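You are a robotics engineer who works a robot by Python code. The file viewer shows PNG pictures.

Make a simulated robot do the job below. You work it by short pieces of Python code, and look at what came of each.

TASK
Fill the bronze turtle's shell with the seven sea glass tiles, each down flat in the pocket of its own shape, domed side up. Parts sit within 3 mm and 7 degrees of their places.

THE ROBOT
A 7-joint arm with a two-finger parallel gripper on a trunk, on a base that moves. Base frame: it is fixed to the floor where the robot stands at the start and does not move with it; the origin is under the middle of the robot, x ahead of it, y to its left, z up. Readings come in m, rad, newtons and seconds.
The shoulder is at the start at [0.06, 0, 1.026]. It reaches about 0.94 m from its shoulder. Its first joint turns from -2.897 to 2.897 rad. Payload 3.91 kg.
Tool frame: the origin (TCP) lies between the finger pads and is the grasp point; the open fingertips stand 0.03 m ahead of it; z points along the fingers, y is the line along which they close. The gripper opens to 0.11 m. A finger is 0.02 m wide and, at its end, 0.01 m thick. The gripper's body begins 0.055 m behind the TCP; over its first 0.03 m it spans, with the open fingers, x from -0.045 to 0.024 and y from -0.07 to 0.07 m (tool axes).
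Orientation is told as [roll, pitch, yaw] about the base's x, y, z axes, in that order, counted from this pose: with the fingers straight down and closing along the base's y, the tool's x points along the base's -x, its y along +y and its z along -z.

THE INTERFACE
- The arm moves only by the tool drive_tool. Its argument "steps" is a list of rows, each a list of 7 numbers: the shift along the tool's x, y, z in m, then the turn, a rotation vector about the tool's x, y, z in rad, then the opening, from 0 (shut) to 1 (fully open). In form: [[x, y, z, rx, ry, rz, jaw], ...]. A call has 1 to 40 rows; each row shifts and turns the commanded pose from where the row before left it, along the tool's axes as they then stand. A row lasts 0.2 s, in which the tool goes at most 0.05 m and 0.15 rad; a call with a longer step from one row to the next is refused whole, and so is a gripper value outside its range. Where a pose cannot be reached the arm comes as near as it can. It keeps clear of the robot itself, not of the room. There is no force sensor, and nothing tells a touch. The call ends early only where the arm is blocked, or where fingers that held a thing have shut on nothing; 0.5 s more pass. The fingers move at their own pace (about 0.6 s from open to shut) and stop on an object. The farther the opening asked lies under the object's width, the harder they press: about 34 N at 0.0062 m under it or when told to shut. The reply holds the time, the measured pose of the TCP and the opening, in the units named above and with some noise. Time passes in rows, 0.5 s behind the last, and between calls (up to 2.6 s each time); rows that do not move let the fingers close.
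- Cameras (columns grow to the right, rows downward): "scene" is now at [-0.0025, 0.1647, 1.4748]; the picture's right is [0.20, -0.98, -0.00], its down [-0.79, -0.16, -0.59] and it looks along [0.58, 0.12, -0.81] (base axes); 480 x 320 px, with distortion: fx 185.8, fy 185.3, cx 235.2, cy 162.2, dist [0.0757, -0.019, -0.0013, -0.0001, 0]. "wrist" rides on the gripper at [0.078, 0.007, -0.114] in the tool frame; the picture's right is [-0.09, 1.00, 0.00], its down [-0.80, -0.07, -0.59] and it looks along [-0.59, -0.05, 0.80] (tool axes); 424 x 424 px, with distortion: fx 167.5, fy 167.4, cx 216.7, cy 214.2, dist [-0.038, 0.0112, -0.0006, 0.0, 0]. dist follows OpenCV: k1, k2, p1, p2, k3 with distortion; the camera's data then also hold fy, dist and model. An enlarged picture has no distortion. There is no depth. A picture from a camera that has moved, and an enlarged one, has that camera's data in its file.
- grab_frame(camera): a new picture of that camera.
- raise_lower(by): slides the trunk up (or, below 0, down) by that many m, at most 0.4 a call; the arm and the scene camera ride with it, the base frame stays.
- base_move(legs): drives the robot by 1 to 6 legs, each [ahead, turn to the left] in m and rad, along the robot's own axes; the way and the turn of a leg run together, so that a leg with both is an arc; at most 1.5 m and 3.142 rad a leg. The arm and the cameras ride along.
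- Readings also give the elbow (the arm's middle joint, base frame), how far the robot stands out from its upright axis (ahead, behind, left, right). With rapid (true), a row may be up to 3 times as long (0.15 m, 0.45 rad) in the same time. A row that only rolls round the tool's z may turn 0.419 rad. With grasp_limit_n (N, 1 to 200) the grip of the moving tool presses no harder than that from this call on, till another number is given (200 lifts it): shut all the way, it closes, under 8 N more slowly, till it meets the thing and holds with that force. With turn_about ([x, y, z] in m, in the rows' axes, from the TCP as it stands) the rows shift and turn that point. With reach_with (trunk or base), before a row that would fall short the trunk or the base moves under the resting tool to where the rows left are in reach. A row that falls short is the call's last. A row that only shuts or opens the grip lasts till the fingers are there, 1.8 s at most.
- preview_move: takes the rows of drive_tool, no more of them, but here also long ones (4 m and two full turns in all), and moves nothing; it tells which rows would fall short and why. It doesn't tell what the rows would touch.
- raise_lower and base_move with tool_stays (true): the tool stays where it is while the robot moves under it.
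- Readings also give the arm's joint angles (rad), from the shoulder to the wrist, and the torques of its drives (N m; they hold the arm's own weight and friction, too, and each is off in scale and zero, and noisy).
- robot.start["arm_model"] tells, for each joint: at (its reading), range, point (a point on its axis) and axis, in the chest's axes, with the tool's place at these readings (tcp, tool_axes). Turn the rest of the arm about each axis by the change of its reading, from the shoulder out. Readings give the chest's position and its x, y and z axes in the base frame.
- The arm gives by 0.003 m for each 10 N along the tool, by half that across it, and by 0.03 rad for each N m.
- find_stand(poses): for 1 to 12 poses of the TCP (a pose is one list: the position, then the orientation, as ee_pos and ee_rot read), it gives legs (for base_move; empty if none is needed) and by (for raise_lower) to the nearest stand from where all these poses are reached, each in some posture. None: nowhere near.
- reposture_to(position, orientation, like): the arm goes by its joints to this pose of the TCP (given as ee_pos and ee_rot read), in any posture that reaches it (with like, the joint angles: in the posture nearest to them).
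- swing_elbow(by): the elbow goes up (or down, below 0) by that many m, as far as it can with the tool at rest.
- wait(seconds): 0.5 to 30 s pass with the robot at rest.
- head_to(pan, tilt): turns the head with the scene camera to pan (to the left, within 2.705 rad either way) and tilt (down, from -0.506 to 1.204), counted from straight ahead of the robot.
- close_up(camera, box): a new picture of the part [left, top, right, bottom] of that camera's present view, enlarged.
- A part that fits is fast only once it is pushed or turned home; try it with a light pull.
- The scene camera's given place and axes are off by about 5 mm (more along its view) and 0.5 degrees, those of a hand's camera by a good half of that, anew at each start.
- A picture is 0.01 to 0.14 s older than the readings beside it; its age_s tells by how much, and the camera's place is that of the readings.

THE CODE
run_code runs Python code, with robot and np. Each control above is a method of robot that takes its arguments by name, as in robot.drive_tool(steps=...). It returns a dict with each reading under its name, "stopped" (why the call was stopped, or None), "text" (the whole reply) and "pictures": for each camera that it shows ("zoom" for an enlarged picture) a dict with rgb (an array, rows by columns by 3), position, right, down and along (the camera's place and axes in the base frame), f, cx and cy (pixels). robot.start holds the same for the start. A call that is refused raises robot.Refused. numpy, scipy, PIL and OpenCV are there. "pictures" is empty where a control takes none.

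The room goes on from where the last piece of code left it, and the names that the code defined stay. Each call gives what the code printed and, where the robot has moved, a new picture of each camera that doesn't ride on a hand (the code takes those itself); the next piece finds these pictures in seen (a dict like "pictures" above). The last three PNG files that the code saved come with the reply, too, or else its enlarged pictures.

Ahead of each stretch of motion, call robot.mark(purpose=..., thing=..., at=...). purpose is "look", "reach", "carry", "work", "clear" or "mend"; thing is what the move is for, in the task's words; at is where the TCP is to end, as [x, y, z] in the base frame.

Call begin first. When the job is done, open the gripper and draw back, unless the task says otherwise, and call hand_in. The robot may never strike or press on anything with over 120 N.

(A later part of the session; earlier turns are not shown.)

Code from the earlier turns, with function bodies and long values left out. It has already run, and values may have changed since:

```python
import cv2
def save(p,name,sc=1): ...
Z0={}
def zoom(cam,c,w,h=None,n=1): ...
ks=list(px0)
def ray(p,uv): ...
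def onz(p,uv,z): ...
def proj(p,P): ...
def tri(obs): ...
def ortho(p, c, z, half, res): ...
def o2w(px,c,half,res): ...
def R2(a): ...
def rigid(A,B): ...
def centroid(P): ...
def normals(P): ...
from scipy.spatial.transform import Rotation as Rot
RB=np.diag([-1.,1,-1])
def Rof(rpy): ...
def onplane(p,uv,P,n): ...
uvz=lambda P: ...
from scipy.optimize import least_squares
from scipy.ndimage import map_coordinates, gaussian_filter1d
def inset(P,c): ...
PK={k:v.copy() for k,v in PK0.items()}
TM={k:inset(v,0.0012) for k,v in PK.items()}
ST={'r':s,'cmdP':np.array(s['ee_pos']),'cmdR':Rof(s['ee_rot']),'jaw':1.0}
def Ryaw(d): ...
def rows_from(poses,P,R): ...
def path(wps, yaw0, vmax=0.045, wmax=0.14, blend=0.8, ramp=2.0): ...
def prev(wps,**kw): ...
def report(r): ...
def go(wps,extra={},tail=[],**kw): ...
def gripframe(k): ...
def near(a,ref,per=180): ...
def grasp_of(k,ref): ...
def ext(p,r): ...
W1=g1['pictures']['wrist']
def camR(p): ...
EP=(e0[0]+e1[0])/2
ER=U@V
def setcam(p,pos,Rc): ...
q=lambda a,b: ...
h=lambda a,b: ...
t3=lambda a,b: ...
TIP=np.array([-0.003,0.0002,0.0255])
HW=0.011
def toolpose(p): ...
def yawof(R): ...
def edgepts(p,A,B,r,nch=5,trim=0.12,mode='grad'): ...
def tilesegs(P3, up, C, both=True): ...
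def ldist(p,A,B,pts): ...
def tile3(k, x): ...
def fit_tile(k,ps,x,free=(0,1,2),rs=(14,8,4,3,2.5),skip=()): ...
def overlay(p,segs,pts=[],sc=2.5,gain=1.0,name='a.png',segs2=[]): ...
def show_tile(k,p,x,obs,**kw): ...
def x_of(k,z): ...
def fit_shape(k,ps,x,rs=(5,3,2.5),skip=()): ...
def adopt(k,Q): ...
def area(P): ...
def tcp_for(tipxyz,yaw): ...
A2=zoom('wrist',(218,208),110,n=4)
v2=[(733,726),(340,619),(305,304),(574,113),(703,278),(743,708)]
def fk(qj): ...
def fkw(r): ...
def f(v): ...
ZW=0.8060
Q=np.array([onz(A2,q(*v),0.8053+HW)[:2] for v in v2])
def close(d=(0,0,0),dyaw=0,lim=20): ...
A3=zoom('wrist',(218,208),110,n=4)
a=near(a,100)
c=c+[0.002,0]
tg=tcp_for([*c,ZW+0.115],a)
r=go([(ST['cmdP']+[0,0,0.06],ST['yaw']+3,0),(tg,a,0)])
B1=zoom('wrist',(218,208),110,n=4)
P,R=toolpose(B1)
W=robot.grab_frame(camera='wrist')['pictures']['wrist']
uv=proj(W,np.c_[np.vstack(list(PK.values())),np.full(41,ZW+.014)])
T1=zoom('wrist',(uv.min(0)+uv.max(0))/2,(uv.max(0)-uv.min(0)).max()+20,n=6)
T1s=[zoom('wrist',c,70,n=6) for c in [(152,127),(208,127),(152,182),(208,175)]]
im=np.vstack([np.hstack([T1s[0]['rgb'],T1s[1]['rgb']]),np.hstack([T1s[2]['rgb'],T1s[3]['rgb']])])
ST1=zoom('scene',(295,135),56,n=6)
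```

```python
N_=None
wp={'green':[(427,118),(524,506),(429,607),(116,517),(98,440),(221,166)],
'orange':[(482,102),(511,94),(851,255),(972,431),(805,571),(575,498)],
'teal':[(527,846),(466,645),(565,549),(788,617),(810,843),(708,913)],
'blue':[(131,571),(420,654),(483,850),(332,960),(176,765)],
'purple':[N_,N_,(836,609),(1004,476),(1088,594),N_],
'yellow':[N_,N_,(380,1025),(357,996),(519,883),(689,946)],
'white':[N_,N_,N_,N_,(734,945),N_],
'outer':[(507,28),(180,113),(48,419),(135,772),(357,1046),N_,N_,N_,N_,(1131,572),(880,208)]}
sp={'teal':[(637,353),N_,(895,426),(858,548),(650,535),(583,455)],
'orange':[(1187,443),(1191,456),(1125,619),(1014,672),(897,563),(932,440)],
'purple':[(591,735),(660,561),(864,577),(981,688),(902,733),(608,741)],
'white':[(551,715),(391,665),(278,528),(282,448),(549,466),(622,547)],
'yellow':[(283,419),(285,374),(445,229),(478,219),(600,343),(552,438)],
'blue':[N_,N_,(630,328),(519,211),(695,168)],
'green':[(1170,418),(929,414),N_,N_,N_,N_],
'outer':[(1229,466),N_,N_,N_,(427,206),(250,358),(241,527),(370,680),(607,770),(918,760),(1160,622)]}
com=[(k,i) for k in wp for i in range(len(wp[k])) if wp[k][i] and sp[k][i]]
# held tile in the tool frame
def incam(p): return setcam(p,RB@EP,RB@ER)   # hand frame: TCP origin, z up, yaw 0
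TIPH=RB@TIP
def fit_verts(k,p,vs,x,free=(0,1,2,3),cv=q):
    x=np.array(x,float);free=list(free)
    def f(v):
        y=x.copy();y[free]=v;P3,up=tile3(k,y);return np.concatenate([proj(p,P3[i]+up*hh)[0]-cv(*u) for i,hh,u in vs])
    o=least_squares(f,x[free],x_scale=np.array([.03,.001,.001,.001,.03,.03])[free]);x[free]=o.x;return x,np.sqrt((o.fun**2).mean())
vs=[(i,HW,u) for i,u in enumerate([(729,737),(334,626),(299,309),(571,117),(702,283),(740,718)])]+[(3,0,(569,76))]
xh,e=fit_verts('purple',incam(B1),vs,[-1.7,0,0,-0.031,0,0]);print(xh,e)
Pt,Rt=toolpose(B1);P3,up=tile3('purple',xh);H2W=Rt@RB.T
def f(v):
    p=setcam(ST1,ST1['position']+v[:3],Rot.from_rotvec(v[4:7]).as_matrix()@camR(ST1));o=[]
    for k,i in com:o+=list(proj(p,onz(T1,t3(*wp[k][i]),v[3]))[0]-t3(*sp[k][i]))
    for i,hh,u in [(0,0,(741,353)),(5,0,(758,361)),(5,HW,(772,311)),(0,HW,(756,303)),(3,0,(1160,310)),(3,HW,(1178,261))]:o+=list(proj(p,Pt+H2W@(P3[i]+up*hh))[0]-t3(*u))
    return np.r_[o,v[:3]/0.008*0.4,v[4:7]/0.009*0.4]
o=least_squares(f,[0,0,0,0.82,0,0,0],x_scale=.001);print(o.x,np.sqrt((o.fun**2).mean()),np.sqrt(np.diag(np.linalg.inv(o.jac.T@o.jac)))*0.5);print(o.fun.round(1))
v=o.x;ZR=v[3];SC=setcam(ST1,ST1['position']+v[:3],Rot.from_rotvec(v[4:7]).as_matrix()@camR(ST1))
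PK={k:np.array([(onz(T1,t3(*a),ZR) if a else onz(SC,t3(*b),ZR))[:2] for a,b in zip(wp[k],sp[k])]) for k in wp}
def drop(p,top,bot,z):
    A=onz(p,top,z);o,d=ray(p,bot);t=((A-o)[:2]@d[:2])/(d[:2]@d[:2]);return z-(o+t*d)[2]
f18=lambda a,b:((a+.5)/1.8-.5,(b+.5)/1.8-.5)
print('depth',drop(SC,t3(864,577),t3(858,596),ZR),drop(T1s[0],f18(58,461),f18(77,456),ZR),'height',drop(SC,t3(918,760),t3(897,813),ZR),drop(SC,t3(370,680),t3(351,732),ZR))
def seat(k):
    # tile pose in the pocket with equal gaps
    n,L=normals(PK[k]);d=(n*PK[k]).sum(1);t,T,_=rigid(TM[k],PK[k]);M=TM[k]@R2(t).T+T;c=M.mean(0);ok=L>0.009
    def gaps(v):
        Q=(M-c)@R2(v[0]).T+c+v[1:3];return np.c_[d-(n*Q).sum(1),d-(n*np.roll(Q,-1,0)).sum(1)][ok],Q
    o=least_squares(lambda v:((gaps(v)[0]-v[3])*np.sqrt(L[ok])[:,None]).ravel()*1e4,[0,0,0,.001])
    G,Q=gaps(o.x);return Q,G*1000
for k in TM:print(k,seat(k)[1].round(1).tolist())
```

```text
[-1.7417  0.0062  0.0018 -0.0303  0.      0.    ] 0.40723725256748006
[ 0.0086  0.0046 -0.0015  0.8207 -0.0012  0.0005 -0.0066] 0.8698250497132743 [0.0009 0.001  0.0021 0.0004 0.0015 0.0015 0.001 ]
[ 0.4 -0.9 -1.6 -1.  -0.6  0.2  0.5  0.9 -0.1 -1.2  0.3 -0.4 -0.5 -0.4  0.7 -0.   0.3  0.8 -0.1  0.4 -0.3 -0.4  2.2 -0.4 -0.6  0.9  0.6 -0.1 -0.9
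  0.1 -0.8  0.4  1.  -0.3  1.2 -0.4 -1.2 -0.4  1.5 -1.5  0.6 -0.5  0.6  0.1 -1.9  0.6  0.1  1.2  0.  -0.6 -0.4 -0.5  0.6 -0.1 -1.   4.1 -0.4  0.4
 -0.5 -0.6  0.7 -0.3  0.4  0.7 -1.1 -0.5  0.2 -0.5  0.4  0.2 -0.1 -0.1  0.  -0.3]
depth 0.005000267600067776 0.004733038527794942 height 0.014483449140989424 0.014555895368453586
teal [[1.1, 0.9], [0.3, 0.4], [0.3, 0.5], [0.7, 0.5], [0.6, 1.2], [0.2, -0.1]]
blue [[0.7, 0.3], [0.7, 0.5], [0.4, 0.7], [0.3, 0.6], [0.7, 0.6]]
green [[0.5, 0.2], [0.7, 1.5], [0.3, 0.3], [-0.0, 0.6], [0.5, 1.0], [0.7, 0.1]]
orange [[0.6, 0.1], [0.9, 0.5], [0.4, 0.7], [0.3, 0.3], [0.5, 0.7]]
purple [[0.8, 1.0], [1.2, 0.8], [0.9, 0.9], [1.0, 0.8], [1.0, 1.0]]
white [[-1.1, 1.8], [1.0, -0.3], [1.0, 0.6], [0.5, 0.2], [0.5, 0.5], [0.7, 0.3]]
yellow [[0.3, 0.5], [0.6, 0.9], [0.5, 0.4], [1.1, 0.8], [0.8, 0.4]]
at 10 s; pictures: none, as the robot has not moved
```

```python
def hullmask(m,p,P3,grow=4):
    uv=proj(p,P3).clip(-3000,3000);hl=cv2.convexHull(uv.astype(np.int32));cv2.fillConvexPoly(m,hl,1);cv2.polylines(m,[hl],True,1,grow*2)
def prism(P3,up,hh=HW+0.0015): return np.vstack([P3,P3+up*hh])
def handmask(p,opening,held=None):
    ph=incam(p);m=np.zeros(p['rgb'].shape[:2],np.uint8)
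    for sg in(-1,1):
        for (z0,z1,t) in[(0.026,-0.002,0.011),(0.004,-0.06,0.019)]:
            hullmask(m,ph,np.array([[x,sg*(opening/2+y),z] for x in(-0.0135,0.0075) for y in(0,t) for z in(z0,z1)])@RB)
    a=onz(incam(W1),(100,251),0.03);b=onz(incam(W1),(331,237),0.03);e=(b-a)*1.5
    hullmask(m,ph,np.array([a-e,b+e,a-e+[.3,0,0],b+e+[.3,0,0]]))
    if held is not None:hullmask(m,ph,prism(*tile3(*held)))
    return m
def rimpts(p,A,B,Cin,r,mask,step=16):
    a,b,c=proj(p,np.array([A,B,Cin]));L=np.linalg.norm(b-a);t=(b-a)/L;n=np.array([t[1],-t[0]]);n*=np.sign(n@(c-a))
    if L<14:return []
    if 'g' not in p:p['g']=np.log(p['rgb'][...,:2].mean(2)+25)
    im=p['g'];nch=max(1,int((L-8)/step));ss=np.arange(-r-2.5,r+2.51,0.25);out=[]
    for c in range(nch):
        f=4+(L-8)*(c+np.linspace(0,1,14))/nch;G=a+f[:,None,None]*t+ss[None,:,None]*n
        if G.min()<1 or G[...,0].max()>im.shape[1]-2 or G[...,1].max()>im.shape[0]-2:continue
        Gi=G[:,8:-8].astype(int)
        if mask is not None and mask[Gi[...,1],Gi[...,0]].any():continue
        gr=-gaussian_filter1d(map_coordinates(im,[G[...,1],G[...,0]],order=1).mean(0),2.4,order=1)*4
        gr[np.abs(ss)>r]=-9;i=gr.argmax()
        if abs(ss[i])<r-.2 and gr[i]>0.012:out.append(a+f.mean()*t+ss[i]*n)
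    return out
m=np.zeros((320,480),np.uint8);cv2.fillPoly(m,[(np.array([(730,365),(820,125),(900,0),(1440,0),(1190,270),(1170,325),(1070,385),(930,385)])/3).astype(np.int32)],1)
SC0=setcam(Z0['turtle'],SC['position'],camR(SC))
views=[(p,handmask(p,0.04,('purple',xh)),1.0) for p in T1s]+[(SC,m,0.5)]
def refine_pockets(views,names,z,rs=(2.5,2)):
    for k in names:
        P=PK[k].copy();Po=P.copy();N=len(P);z3=lambda P:np.c_[P,np.full(len(P),z)]
        for r in rs:
            Q=z3(P);obs=[(p,i,w,pts) for p,m,w in views for i in range(N) for pts in [rimpts(p,Q[i],Q[(i+1)%N],Q.mean(0),r,m,step=12)] if pts]
            def f(v):
                Q=z3(v.reshape(-1,2));return np.concatenate([w*ldist(p,Q[i],Q[(i+1)%N],pts) for p,i,w,pts in obs]+[(v-Po.ravel())*400])
            o=least_squares(f,P.ravel(),loss='soft_l1',f_scale=.4,x_scale=.001);P=o.x.reshape(-1,2)
        PK[k]=P;print(k,'rms',np.sqrt((o.fun**2).mean()).round(2),'moved',(np.linalg.norm(P-Po,axis=1)*1000).round(1),'gaps',seat(k)[1].round(1).tolist())
NAMES=ks[:7]
refine_pockets(views,NAMES,ZR)
TC=np.array([0.70,0.0])
def tur3(P,x,dz=0):
    Rm=Rot.from_rotvec([x[4],x[5],0]).as_matrix()@Rot.from_rotvec([0,0,x[0]]).as_matrix()
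    return np.c_[P-TC,np.full(len(P),dz)]@Rm.T+x[1:4]
PLACED=[]
def fit_turtle(ps,masks,x,rs=(16,10,5,3,2),tiltw=300):
    x=np.array(x,float);x0=x.copy()
    for r in rs:
        obs=[]
        for p,m in zip(ps,masks):
            m=m.copy()
            for k in PLACED:
                Q=seat(k)[0];hullmask(m,p,np.vstack([tur3(Q,x,0),tur3(Q,x,0.0068)]),grow=1)
            for k in NAMES:
                if k in PLACED:continue
                Q=tur3(PK[k],x);N=len(Q)
                for i in range(N):
                    pts=rimpts(p,Q[i],Q[(i+1)%N],Q.mean(0),r,m)
                    if pts:obs.append((p,k,i,pts))
        def f(v):
            Qs={k:tur3(PK[k],v) for k in NAMES}
            return np.concatenate([ldist(p,Qs[k][i],Qs[k][(i+1)%len(Qs[k])],pts) for p,k,i,pts in obs]+[(v[4:]-x0[4:])*tiltw*max(1,r/2),[(v[3]-x0[3])*200*r]])
        o=least_squares(f,x,loss='soft_l1',f_scale=max(.4,r/6),x_scale=[.01,.001,.001,.001,.01,.01]);x=o.x
    return x,obs,np.sqrt((o.fun**2).mean()),len(o.fun)
def tursegs(x): return [(Q[i],Q[(i+1)%len(Q)]) for k in PK for Q in [tur3(PK[k],x)] for i in range(len(Q))]
def x2T(x): return Rot.from_rotvec([x[4],x[5],0]).as_matrix()@Rot.from_rotvec([0,0,x[0]]).as_matrix(),np.array(x[1:4])
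def T2x(Rm,t):
    u=Rm[:,2];ax=np.cross([0,0,1],u);sn=np.linalg.norm(ax);rv=ax*(np.arcsin(sn)/sn if sn>1e-9 else 1);Z=Rot.from_rotvec(rv).as_matrix().T@Rm
    return np.array([np.arctan2(Z[1,0],Z[0,0]),*t,rv[0],rv[1]])
def w2h(x,P,R):
    Rm,t=x2T(x);H=R@RB.T;return T2x(H.T@Rm,H.T@(t-P))
def h2w(x,P,R):
    Rm,t=x2T(x);H=R@RB.T;return T2x(H@Rm,H@t+P)
XT=np.array([0,*TC,ZR,0,0]);xt=w2h(XT,Pt,Rt)
ph=incam(T1);xt2,obs,e,n=fit_turtle([ph],[handmask(T1,0.04,('purple',xh))],xt,rs=(3,2));print(xt,xt2,e,n)
overlay(ph,tursegs(xt2),[v for o in obs for v in o[3]],sc=3,gain=1.4)
overlay(SC,tursegs(XT),sc=3,gain=1.6,name='b.png')
def align(k,xh,xt):
    # motion of the hand (own frame) that puts the held tile's bottom at rim level over its seat
    P3,up=tile3(k,xh);S=tur3(seat(k)[0],xt);t,T,e=rigid(P3[:,:2],S[:,:2])
    return np.array([*T,S[:,2].mean()-P3[:,2].mean()]),np.degrees(t)
print(align('purple',xh,xt2))
```

```text
orange rms 0.16 moved [0.2 0.2 0.4 0.3 0.2 0.4] gaps [[0.6, -0.1], [0.7, 0.8], [0.5, 0.5], [0.2, 0.5], [0.6, 0.6]]
blue rms 0.15 moved [0.2 0.1 0.5 0.4 0.1] gaps [[0.8, 0.4], [0.7, 0.7], [0.6, 0.7], [0.6, 0.6], [0.8, 0.9]]
teal rms 0.15 moved [0.4 0.1 0.2 0.2 0.4 0.3] gaps [[1.0, 0.9], [0.4, 0.6], [0.4, 0.5], [0.7, 0.6], [0.8, 0.9], [0.2, 0.0]]
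yellow rms 0.11 moved [0.1 0.4 0.2 0.4 0.5 0.1] gaps [[0.1, 0.6], [0.8, 0.9], [0.5, 0.6], [0.9, 1.0], [0.8, 0.5]]
purple rms 0.18 moved [0.2 0.6 0.3 0.1 0.1 0.2] gaps [[1.0, 0.8], [0.9, 0.9], [0.9, 1.0], [1.0, 0.8], [0.9, 1.0]]
white rms 0.1 moved [0.4 0.7 0.2 0.3 0.3 0.3] gaps [[-0.7, 1.0], [0.4, -0.2], [1.1, 0.7], [0.3, -0.1], [0.4, 0.4], [0.5, 0.2]]
green rms 0.12 moved [0.2 0.5 0.5 0.2 0.3 0.3] gaps [[0.5, 0.4], [1.0, 1.3], [0.6, 0.3], [-0.0, 0.8], [0.5, 1.1], [0.6, 0.4]]
[-1.7348  0.0006 -0.0538 -0.1244 -0.0014 -0.0014] [-1.7344  0.0005 -0.054  -0.1248 -0.002  -0.0017] 0.1375892502364839 105
(array([ 0.0016, -0.0006, -0.0946]), np.float64(0.5897406749168442))
at 10 s; pictures: a.png, b.png
```

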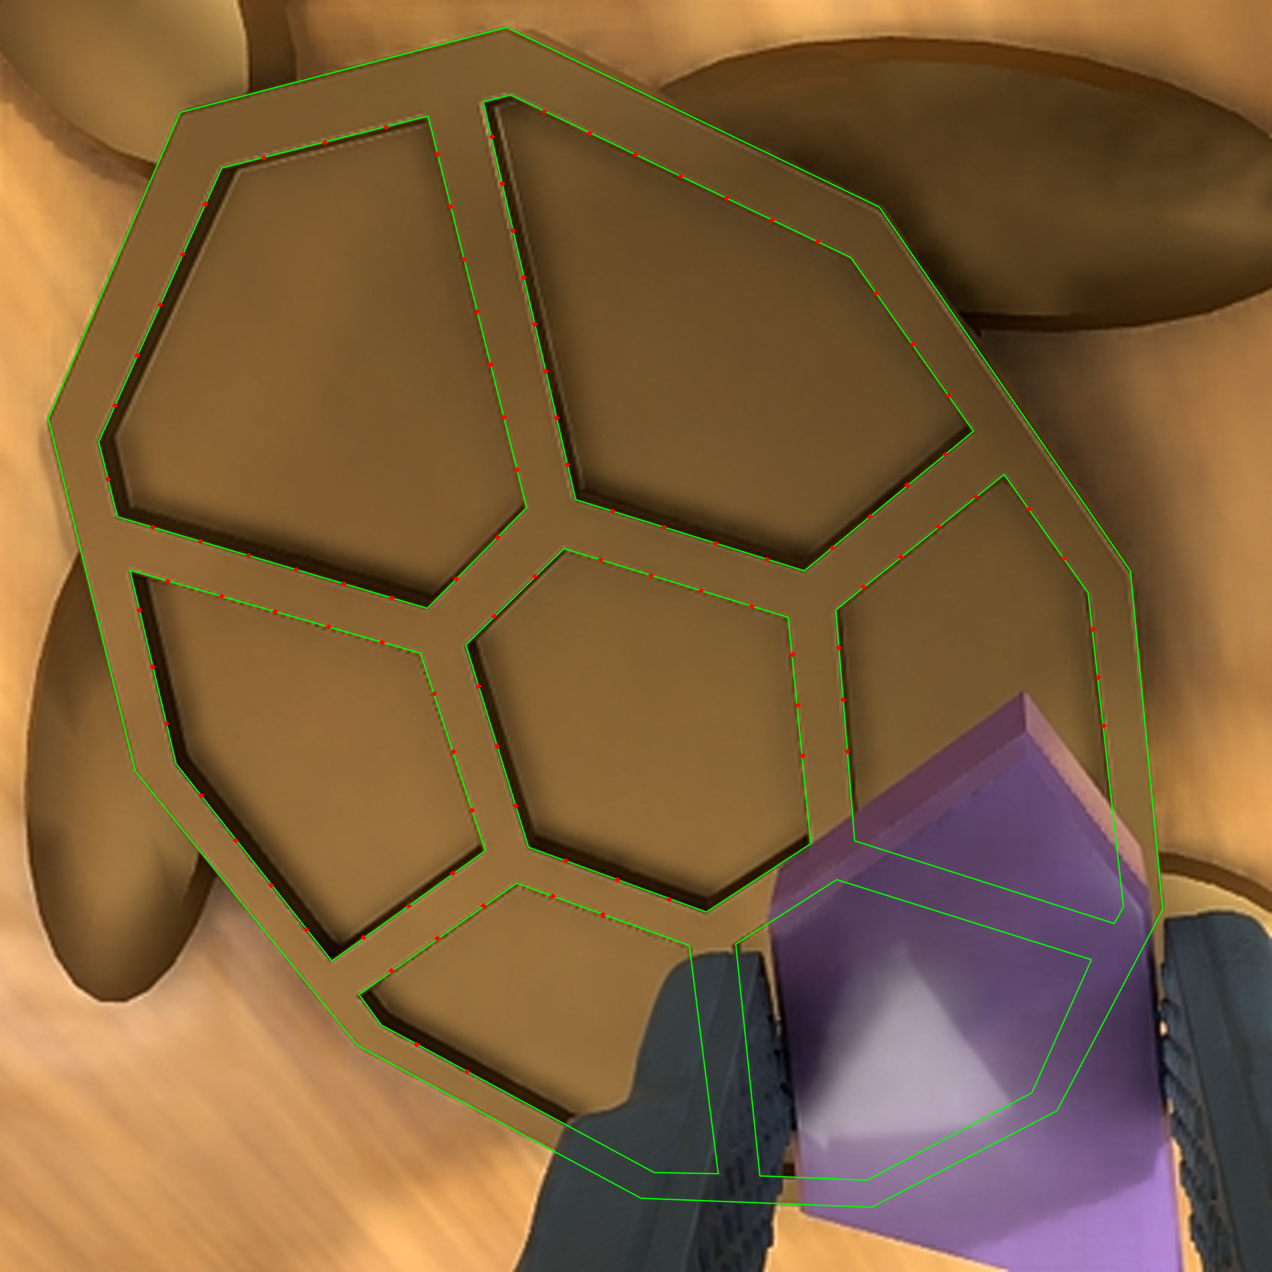

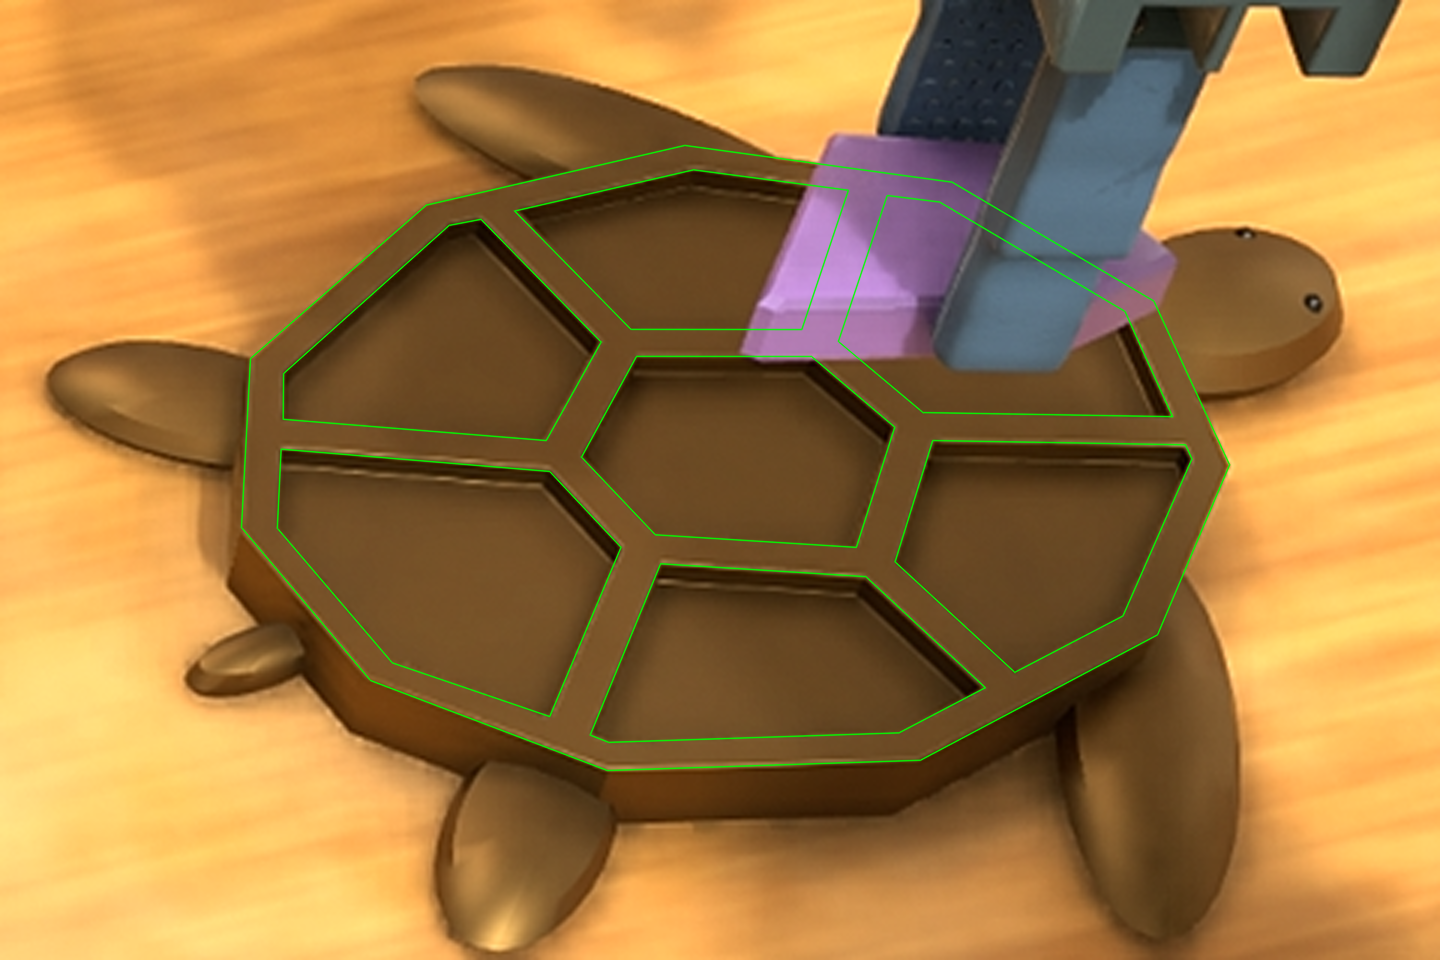

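```python
def relgoal(d,dyaw): return ST['cmdP']+Rot.from_rotvec([0,0,np.radians(ST['yaw'])]).as_matrix()@np.array(d),ST['yaw']+dyaw
def moved(x,d,dyaw):
    Rm,t=x2T(x);H=Rot.from_rotvec([0,0,np.radians(dyaw)]).as_matrix();return T2x(H.T@Rm,H.T@(t-np.array(d)))
def look_turtle(xt,held,opening,rs=(16,10,5,3,2),show=True):
    uv=proj(incam(W1),tur3(PK['outer'],xt));lo=np.maximum(uv.min(0)-4,2);hi=np.minimum(uv.max(0)+4,[422,255]);ps=[];w=80
    nx,ny=[max(1,int(np.ceil((hi[i]-lo[i])/w))) for i in(0,1)]
    for cx in np.linspace(lo[0]+w/2,hi[0]-w/2,nx):
        for cy in np.linspace(lo[1]+w/2,hi[1]-w/2,ny):ps.append(zoom('wrist',(cx,cy),w,n=3))
    x,obs,e,n=fit_turtle([incam(p) for p in ps],[handmask(p,opening,held) for p in ps],xt,rs=rs)
    print('turtle in hand',x,'rms',round(e,2),n,'| world',h2w(x,*toolpose(ps[0])))
    ST['tv']=(ps,x,opening,held)
    if show:
        p=incam(zoom('wrist',(218,195),130,n=4));S2=[]
        if held is not None:
            P3,up=tile3(*held);S2=[(P3[i]+up*hh,P3[(i+1)%len(P3)]+up*hh) for i,hh in tilesegs(P3,up,p['position'])]
        save(np.hstack([overlay(p,[],sc=2.2,gain=1.4,name=None),overlay(p,tursegs(x),sc=2.2,gain=1.4,segs2=S2,name=None)]),'a.png')
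    return x
k='purple';xt=xt2;d,dy=align(k,xh,xt);d[2]+=0.004
r=go([(*relgoal(d,dy),0)],vmax=0.035)
xt=look_turtle(moved(xt,d,dy),(k,xh),r['opening']);print(align(k,xh,xt))
p=zoom('scene',(295,138),40,n=4);save((p['rgb']*1.5).clip(0,255),'b.png',2.5)
```

```text
t 11.6 stopped None pos [0.6471, -0.0066, 0.8571] rot [ 0.17  0.23 99.87] open 0.0399 | err mm [2.7 0.1 1.2]
  q [-2.452, -1.257, -1.854, 1.494, -1.227, 1.33, -1.026] tau [-0.16, 22.1, 8.85, -2.37, 0.1, -0.02, 0.15] elbow [0.3643, -0.2052, 1.138] chest [0.001, -0.0003, 1.027]
turtle in hand [-1.7407 -0.0025 -0.052  -0.0358 -0.0016 -0.0019] rms 0.3 470 | world [ 0.0011  0.6982  0.0005  0.82    0.0002 -0.0006]
(array([-0.0011,  0.0013, -0.0056]), np.float64(0.2309346642472068))
at 12 s; pictures: scene, a.png, b.png
```

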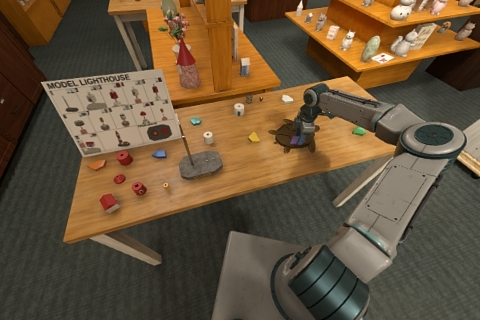

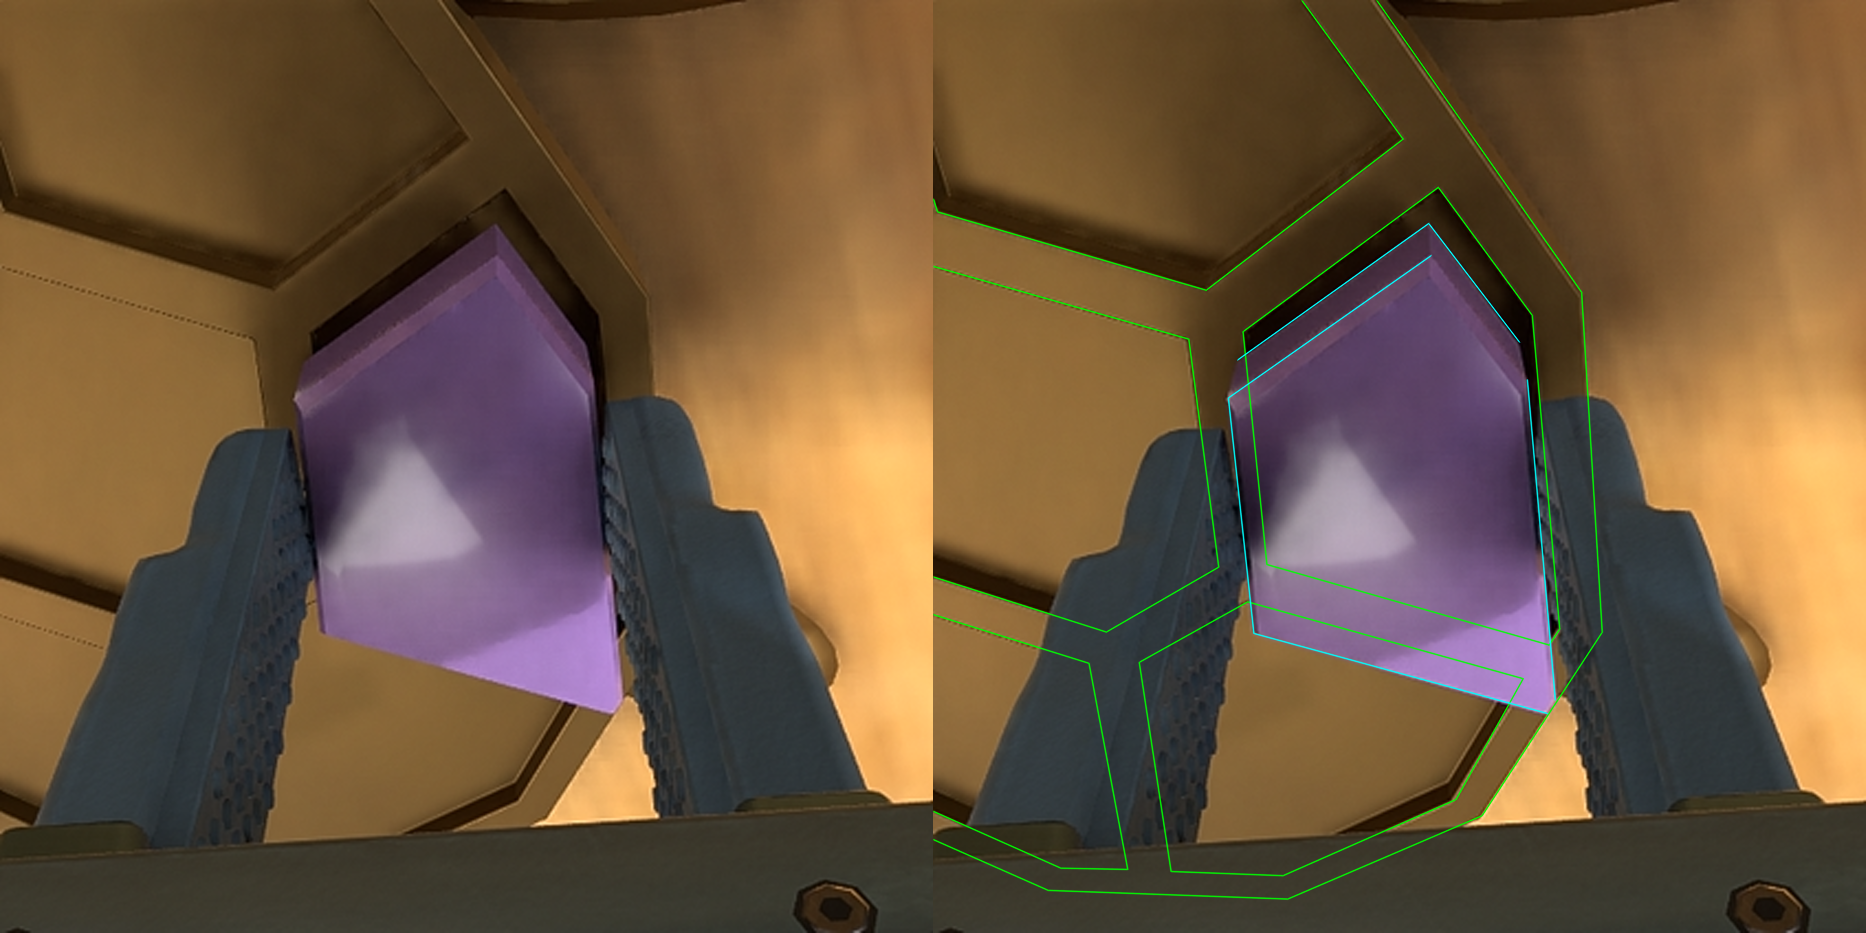

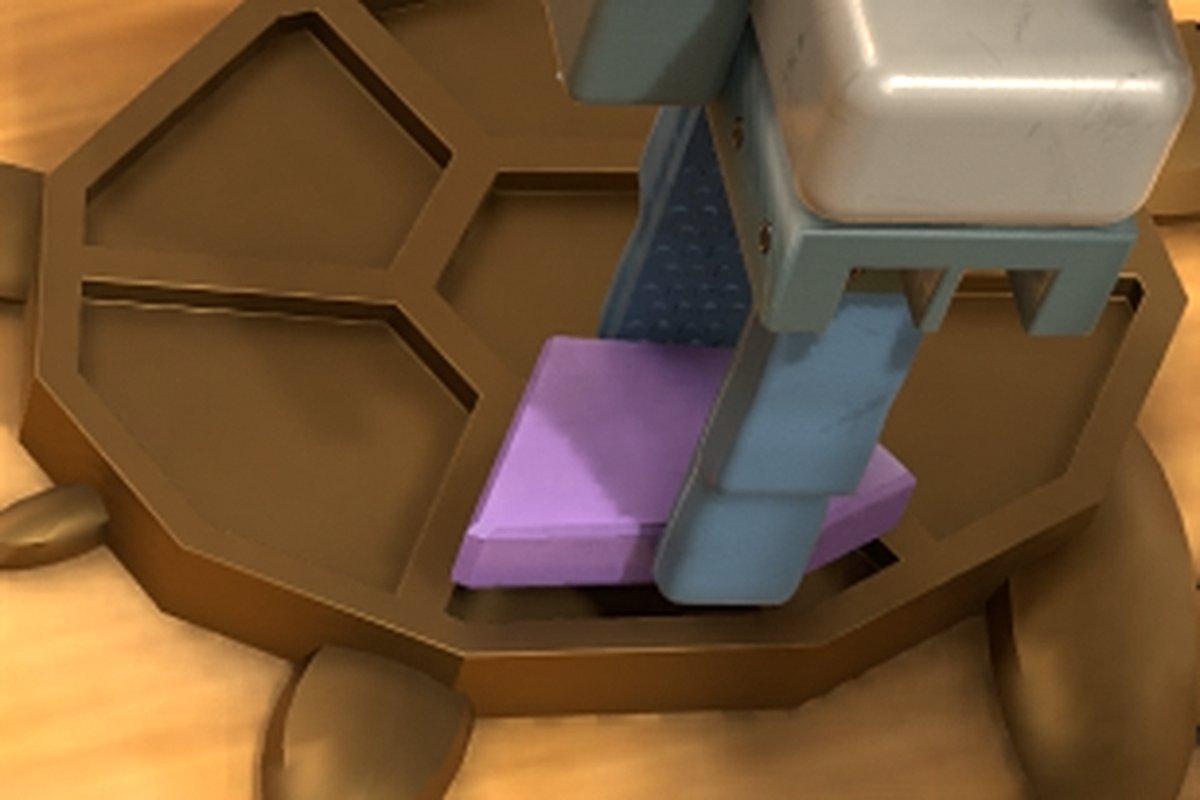

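```python
TV=[ST['tv']]
d,dy=align(k,xh,xt);d[2]+=0.0013
r=go([(*relgoal(d,dy),0)],vmax=0.01)
xp=moved(xt,d,dy);xt=look_turtle(xp,(k,xh),r['opening']);print(align(k,xh,xt))
p=zoom('scene',(295,138),40,n=4);save((p['rgb']*1.5).clip(0,255),'b.png',2.5)
```

```text
t 12.2 stopped None pos [0.645, -0.0093, 0.8532] rot [  0.11   0.11 100.27] open 0.0399 | err mm [ 1.7 -1.3  1.5]
  q [-2.447, -1.262, -1.857, 1.501, -1.232, 1.323, -1.031] tau [0.11, 22.24, 9.25, -2.7, -0.02, 0.0, 0.1] elbow [0.3627, -0.2068, 1.1308] chest [0.0009, -0.0003, 1.0269]
turtle in hand [-1.7486 -0.0019 -0.0539 -0.0314 -0.0017 -0.0011] rms 0.35 477 | world [ 0.0016  0.6974  0.001   0.8206  0.0007 -0.0015]
(array([-0.0001, -0.0005, -0.0012]), np.float64(-0.22407831914181292))
at 12 s; pictures: scene, a.png, b.png
```

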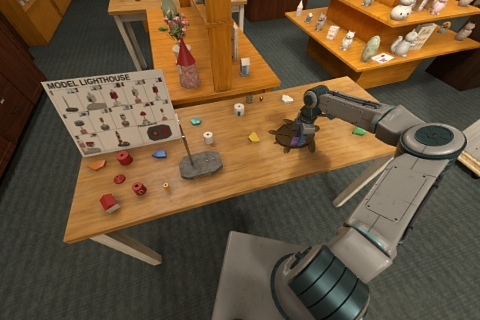

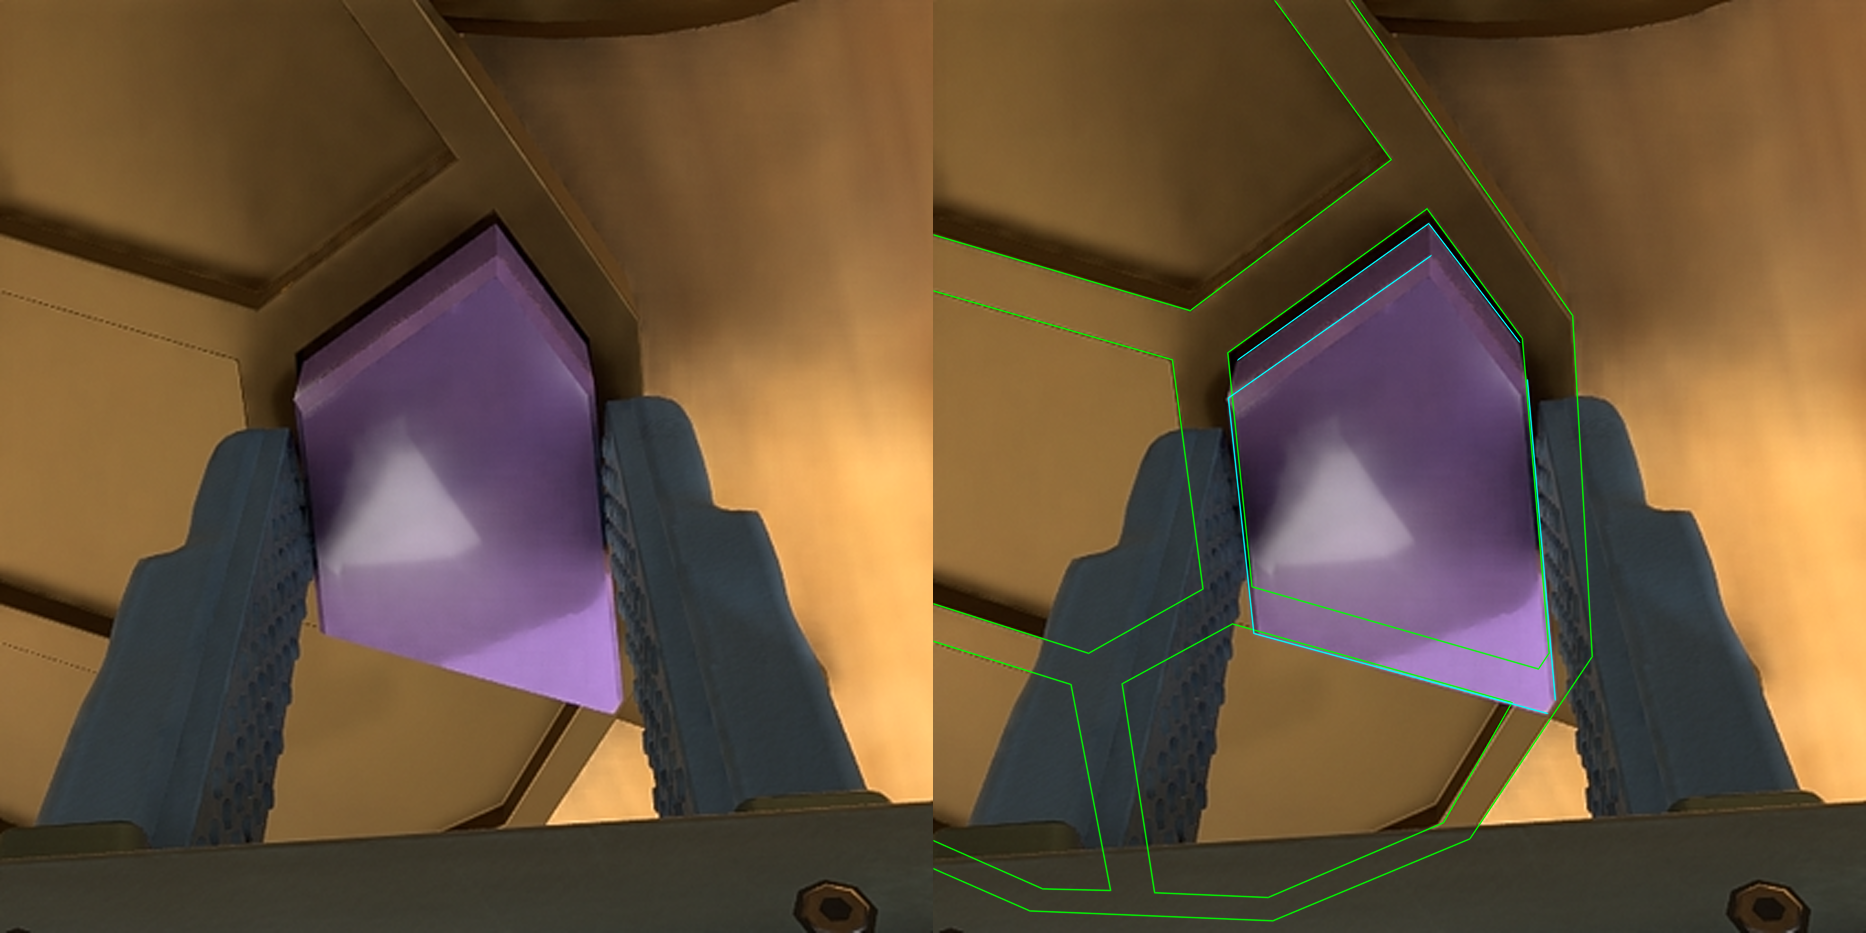

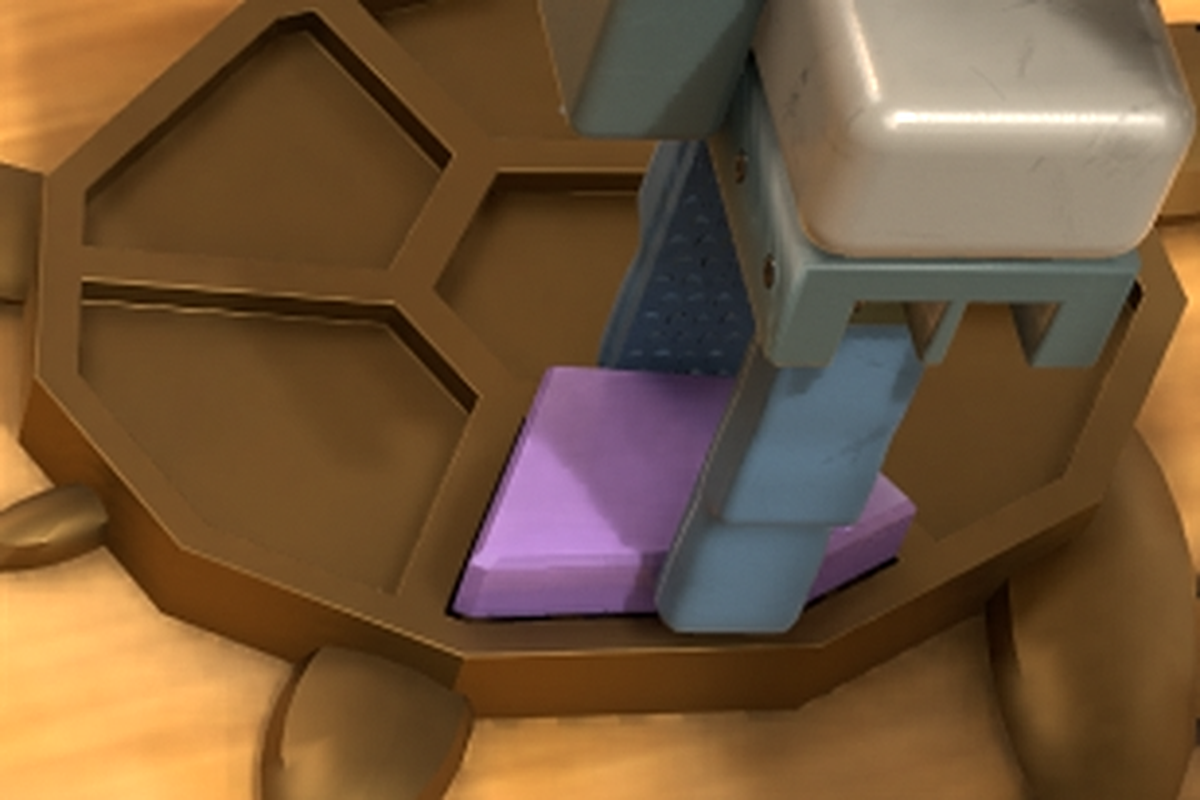

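```python
def insert(k,xh,xt,depth=0.0052,gain=0.8):
    d,dy=align(k,xh,xt);d[:2]*=gain;dy*=gain
    d1=d.copy();d1[2]=min(0,d[2]+0.0012);d2=d.copy();d2[2]-=depth
    ps=[];dm=(d1+d2)/2
    for dd in(d1,dm,d2):
        P,y=relgoal(dd,dy);ps.append((P,Ryaw(y),0))
    r=robot.drive_tool(steps=rows_from(ps,ST['cmdP'],ST['cmdR']));ST.update(r=r,cmdP=P,cmdR=Ryaw(y),yaw=y);report(r)
    return moved(xt,d2,dy)
xp=insert(k,xh,xt);xt=look_turtle(xp,(k,xh),ST['r']['opening']);print(align(k,xh,xt))
p=zoom('scene',(295,138),40,n=4);save((p['rgb']*1.5).clip(0,255),'b.png',2.5)
```

```text
t 13.2 stopped None pos [0.6459, -0.007, 0.8467] rot [-0.06  0.11 99.75] open 0.0399 | err mm [2.2 1.  1.4]
  q [-2.45, -1.269, -1.864, 1.499, -1.237, 1.316, -1.023] tau [-0.26, 20.94, 8.18, -2.23, 0.1, -0.01, 0.15] elbow [0.3643, -0.2084, 1.1291] chest [0.0007, -0.0003, 1.027]
turtle in hand [-1.7399 -0.0014 -0.0531 -0.0266 -0.0019 -0.0013] rms 0.34 444 | world [ 0.0033  0.6979  0.0004  0.8206  0.0012 -0.0006]
(array([-0.    ,  0.0003,  0.0037]), np.float64(0.2749056201615889))
at 13 s; pictures: scene, a.png, b.png
```

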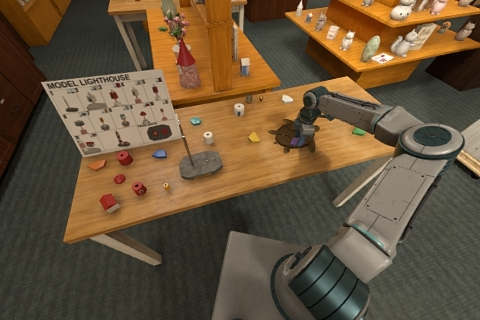

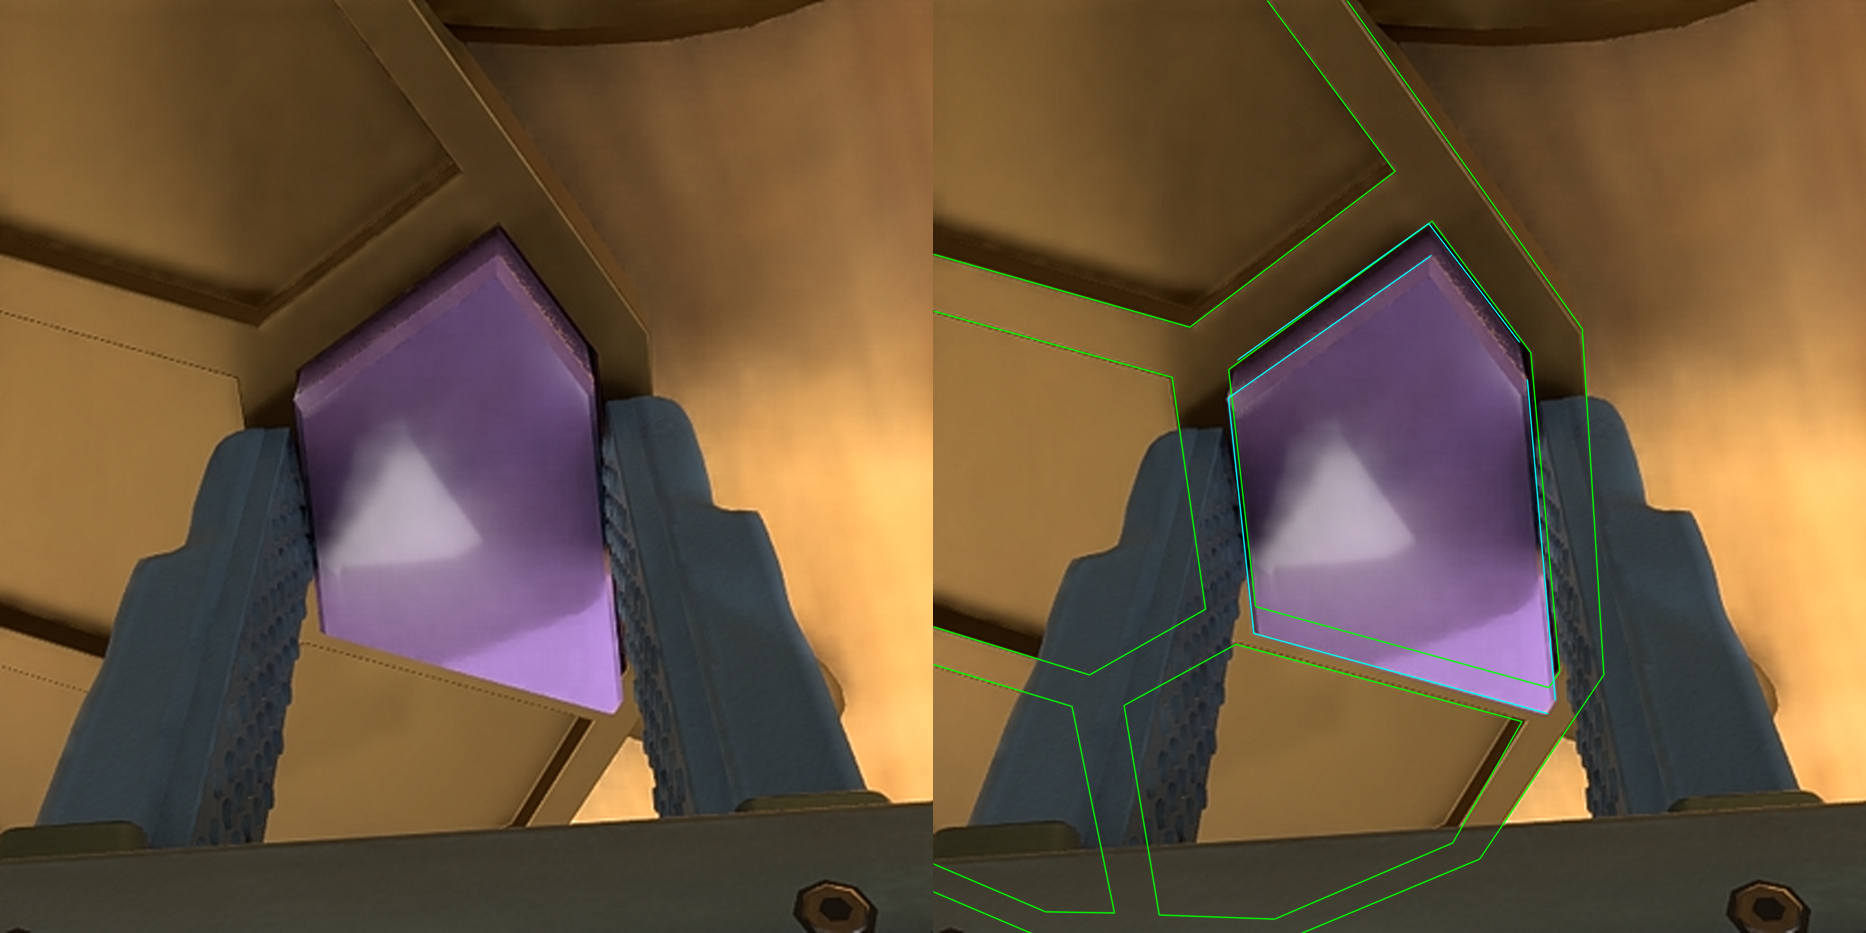

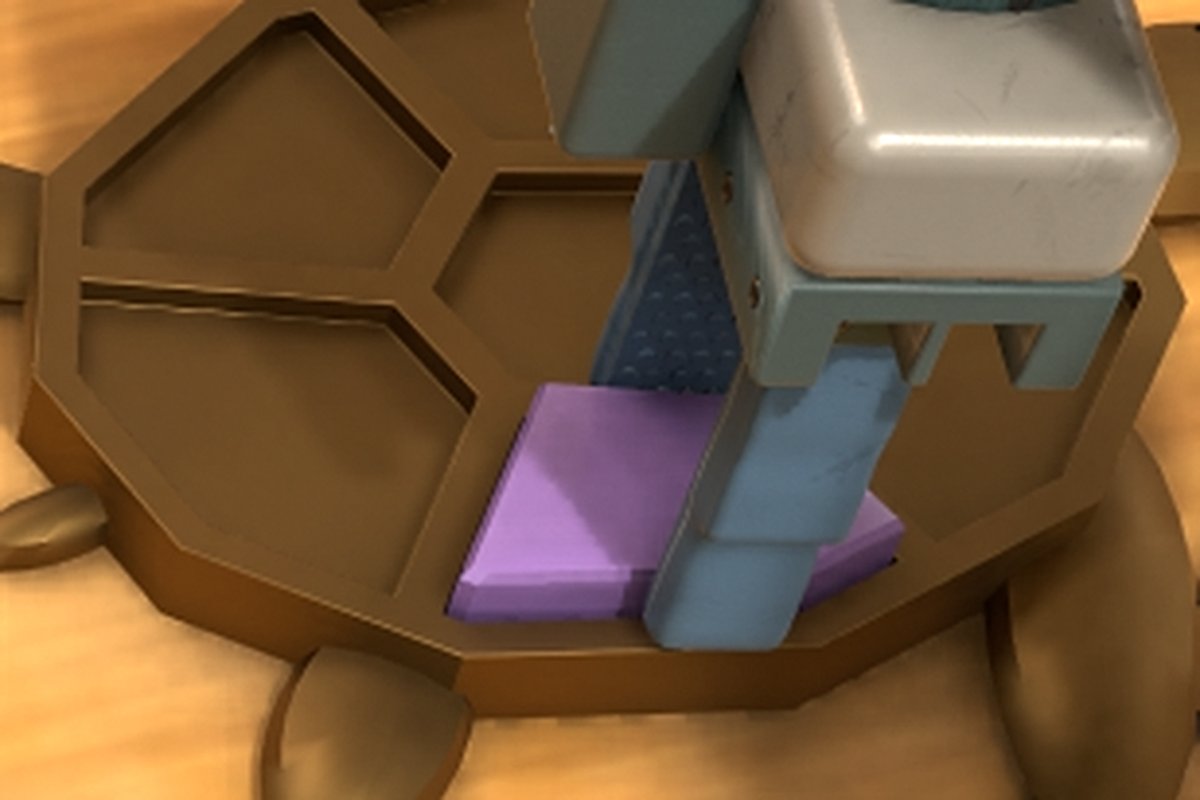

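```python
def leave(w,wps,**kw):
    # open a little at rest, then rise and travel
    j=(w+0.010)/0.11;P0_,R0_=ST['cmdP'].copy(),ST['cmdR']
    ps=[(P0_,R0_,j)];ST['jaw']=j
    ps+=path(wps,ST['yaw'],**kw);assert len(ps)<=40,len(ps)
    r=robot.drive_tool(steps=rows_from(ps,P0_,R0_))
    ST.update(r=r,cmdP=ps[-1][0].copy(),cmdR=ps[-1][1],jaw=ps[-1][2],yaw=wps[-1][1]);report(r)
    if r['stopped']:print(r['text'])
    return r
def release(k):
    w=ST['r']['opening'];robot.mark(purpose='clear',thing=k+' sea glass tile',at=(ST['cmdP']+[0,0,0.04]).tolist())
    return go([],tail=[(w+0.010)/0.11])
r=release('purple')
p=incam(zoom('wrist',(218,208),110,n=4));x2,obs,e=fit_tile('purple',[p],xh,free=(0,1,2,3),rs=(4,3,2),skip=[(i,0.0) for i in range(6)]);print(xh,x2,e)
save(np.hstack([B1['rgb'],p['rgb']]),'c.png',2)
PLACED.append('purple')
k='yellow';g,a,w=grasp_of(k,36);g=g+[0.003,0];print(g,a,w)
tg=tcp_for([*g,ZW+0.045],a)
robot.mark(purpose='reach',thing='yellow sea glass tile',at=tcp_for([*g,ZW+0.006],a).tolist())
r=go([(ST['cmdP']+[0,0,0.045],ST['yaw'],ST['jaw']),(tg+[0,0,0.02],a,(w+0.02)/0.11),(tg,a,(w+0.02)/0.11)],blend=0.6)
A1=zoom('wrist',(218,188),110,n=4);save(A1,'a.png',2.5)
p=zoom('scene',(295,138),40,n=4);save((p['rgb']*1.5).clip(0,255),'b.png',2.5)
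```

```text
t 13.8 stopped None pos [0.6453, -0.0076, 0.8464] rot [-0.17  0.11 99.75] open 0.0497 | err mm [1.6 0.4 1.1]
  q [-2.449, -1.269, -1.864, 1.503, -1.241, 1.312, -1.021] tau [-0.36, 21.84, 9.15, -2.88, 0.13, 0.12, 0.08] elbow [0.3643, -0.2084, 1.1291] chest [0.0009, -0.0003, 1.0269]
[-1.7417  0.0062  0.0018 -0.0303  0.      0.    ] [-1.7383  0.006   0.0018 -0.0286  0.      0.    ] 0.1270259635542045
[0.6324 0.1983] 36.18399380118262 0.04364049301340133
t 16.6 stopped None pos [0.6313, 0.1967, 0.8754] rot [-0.17  0.29 36.15] open 0.0651 | err mm [ 1.2  0.3 -1.1]
  q [-2.868, -1.152, -1.986, 1.401, -1.066, 1.278, 0.33] tau [0.18, 22.76, 8.43, -3.64, 0.1, 0.0, 0.07] elbow [0.4073, -0.061, 1.1676] chest [0.0009, -0.0002, 1.0269]
at 17 s; pictures: scene, c.png, a.png, b.png
```

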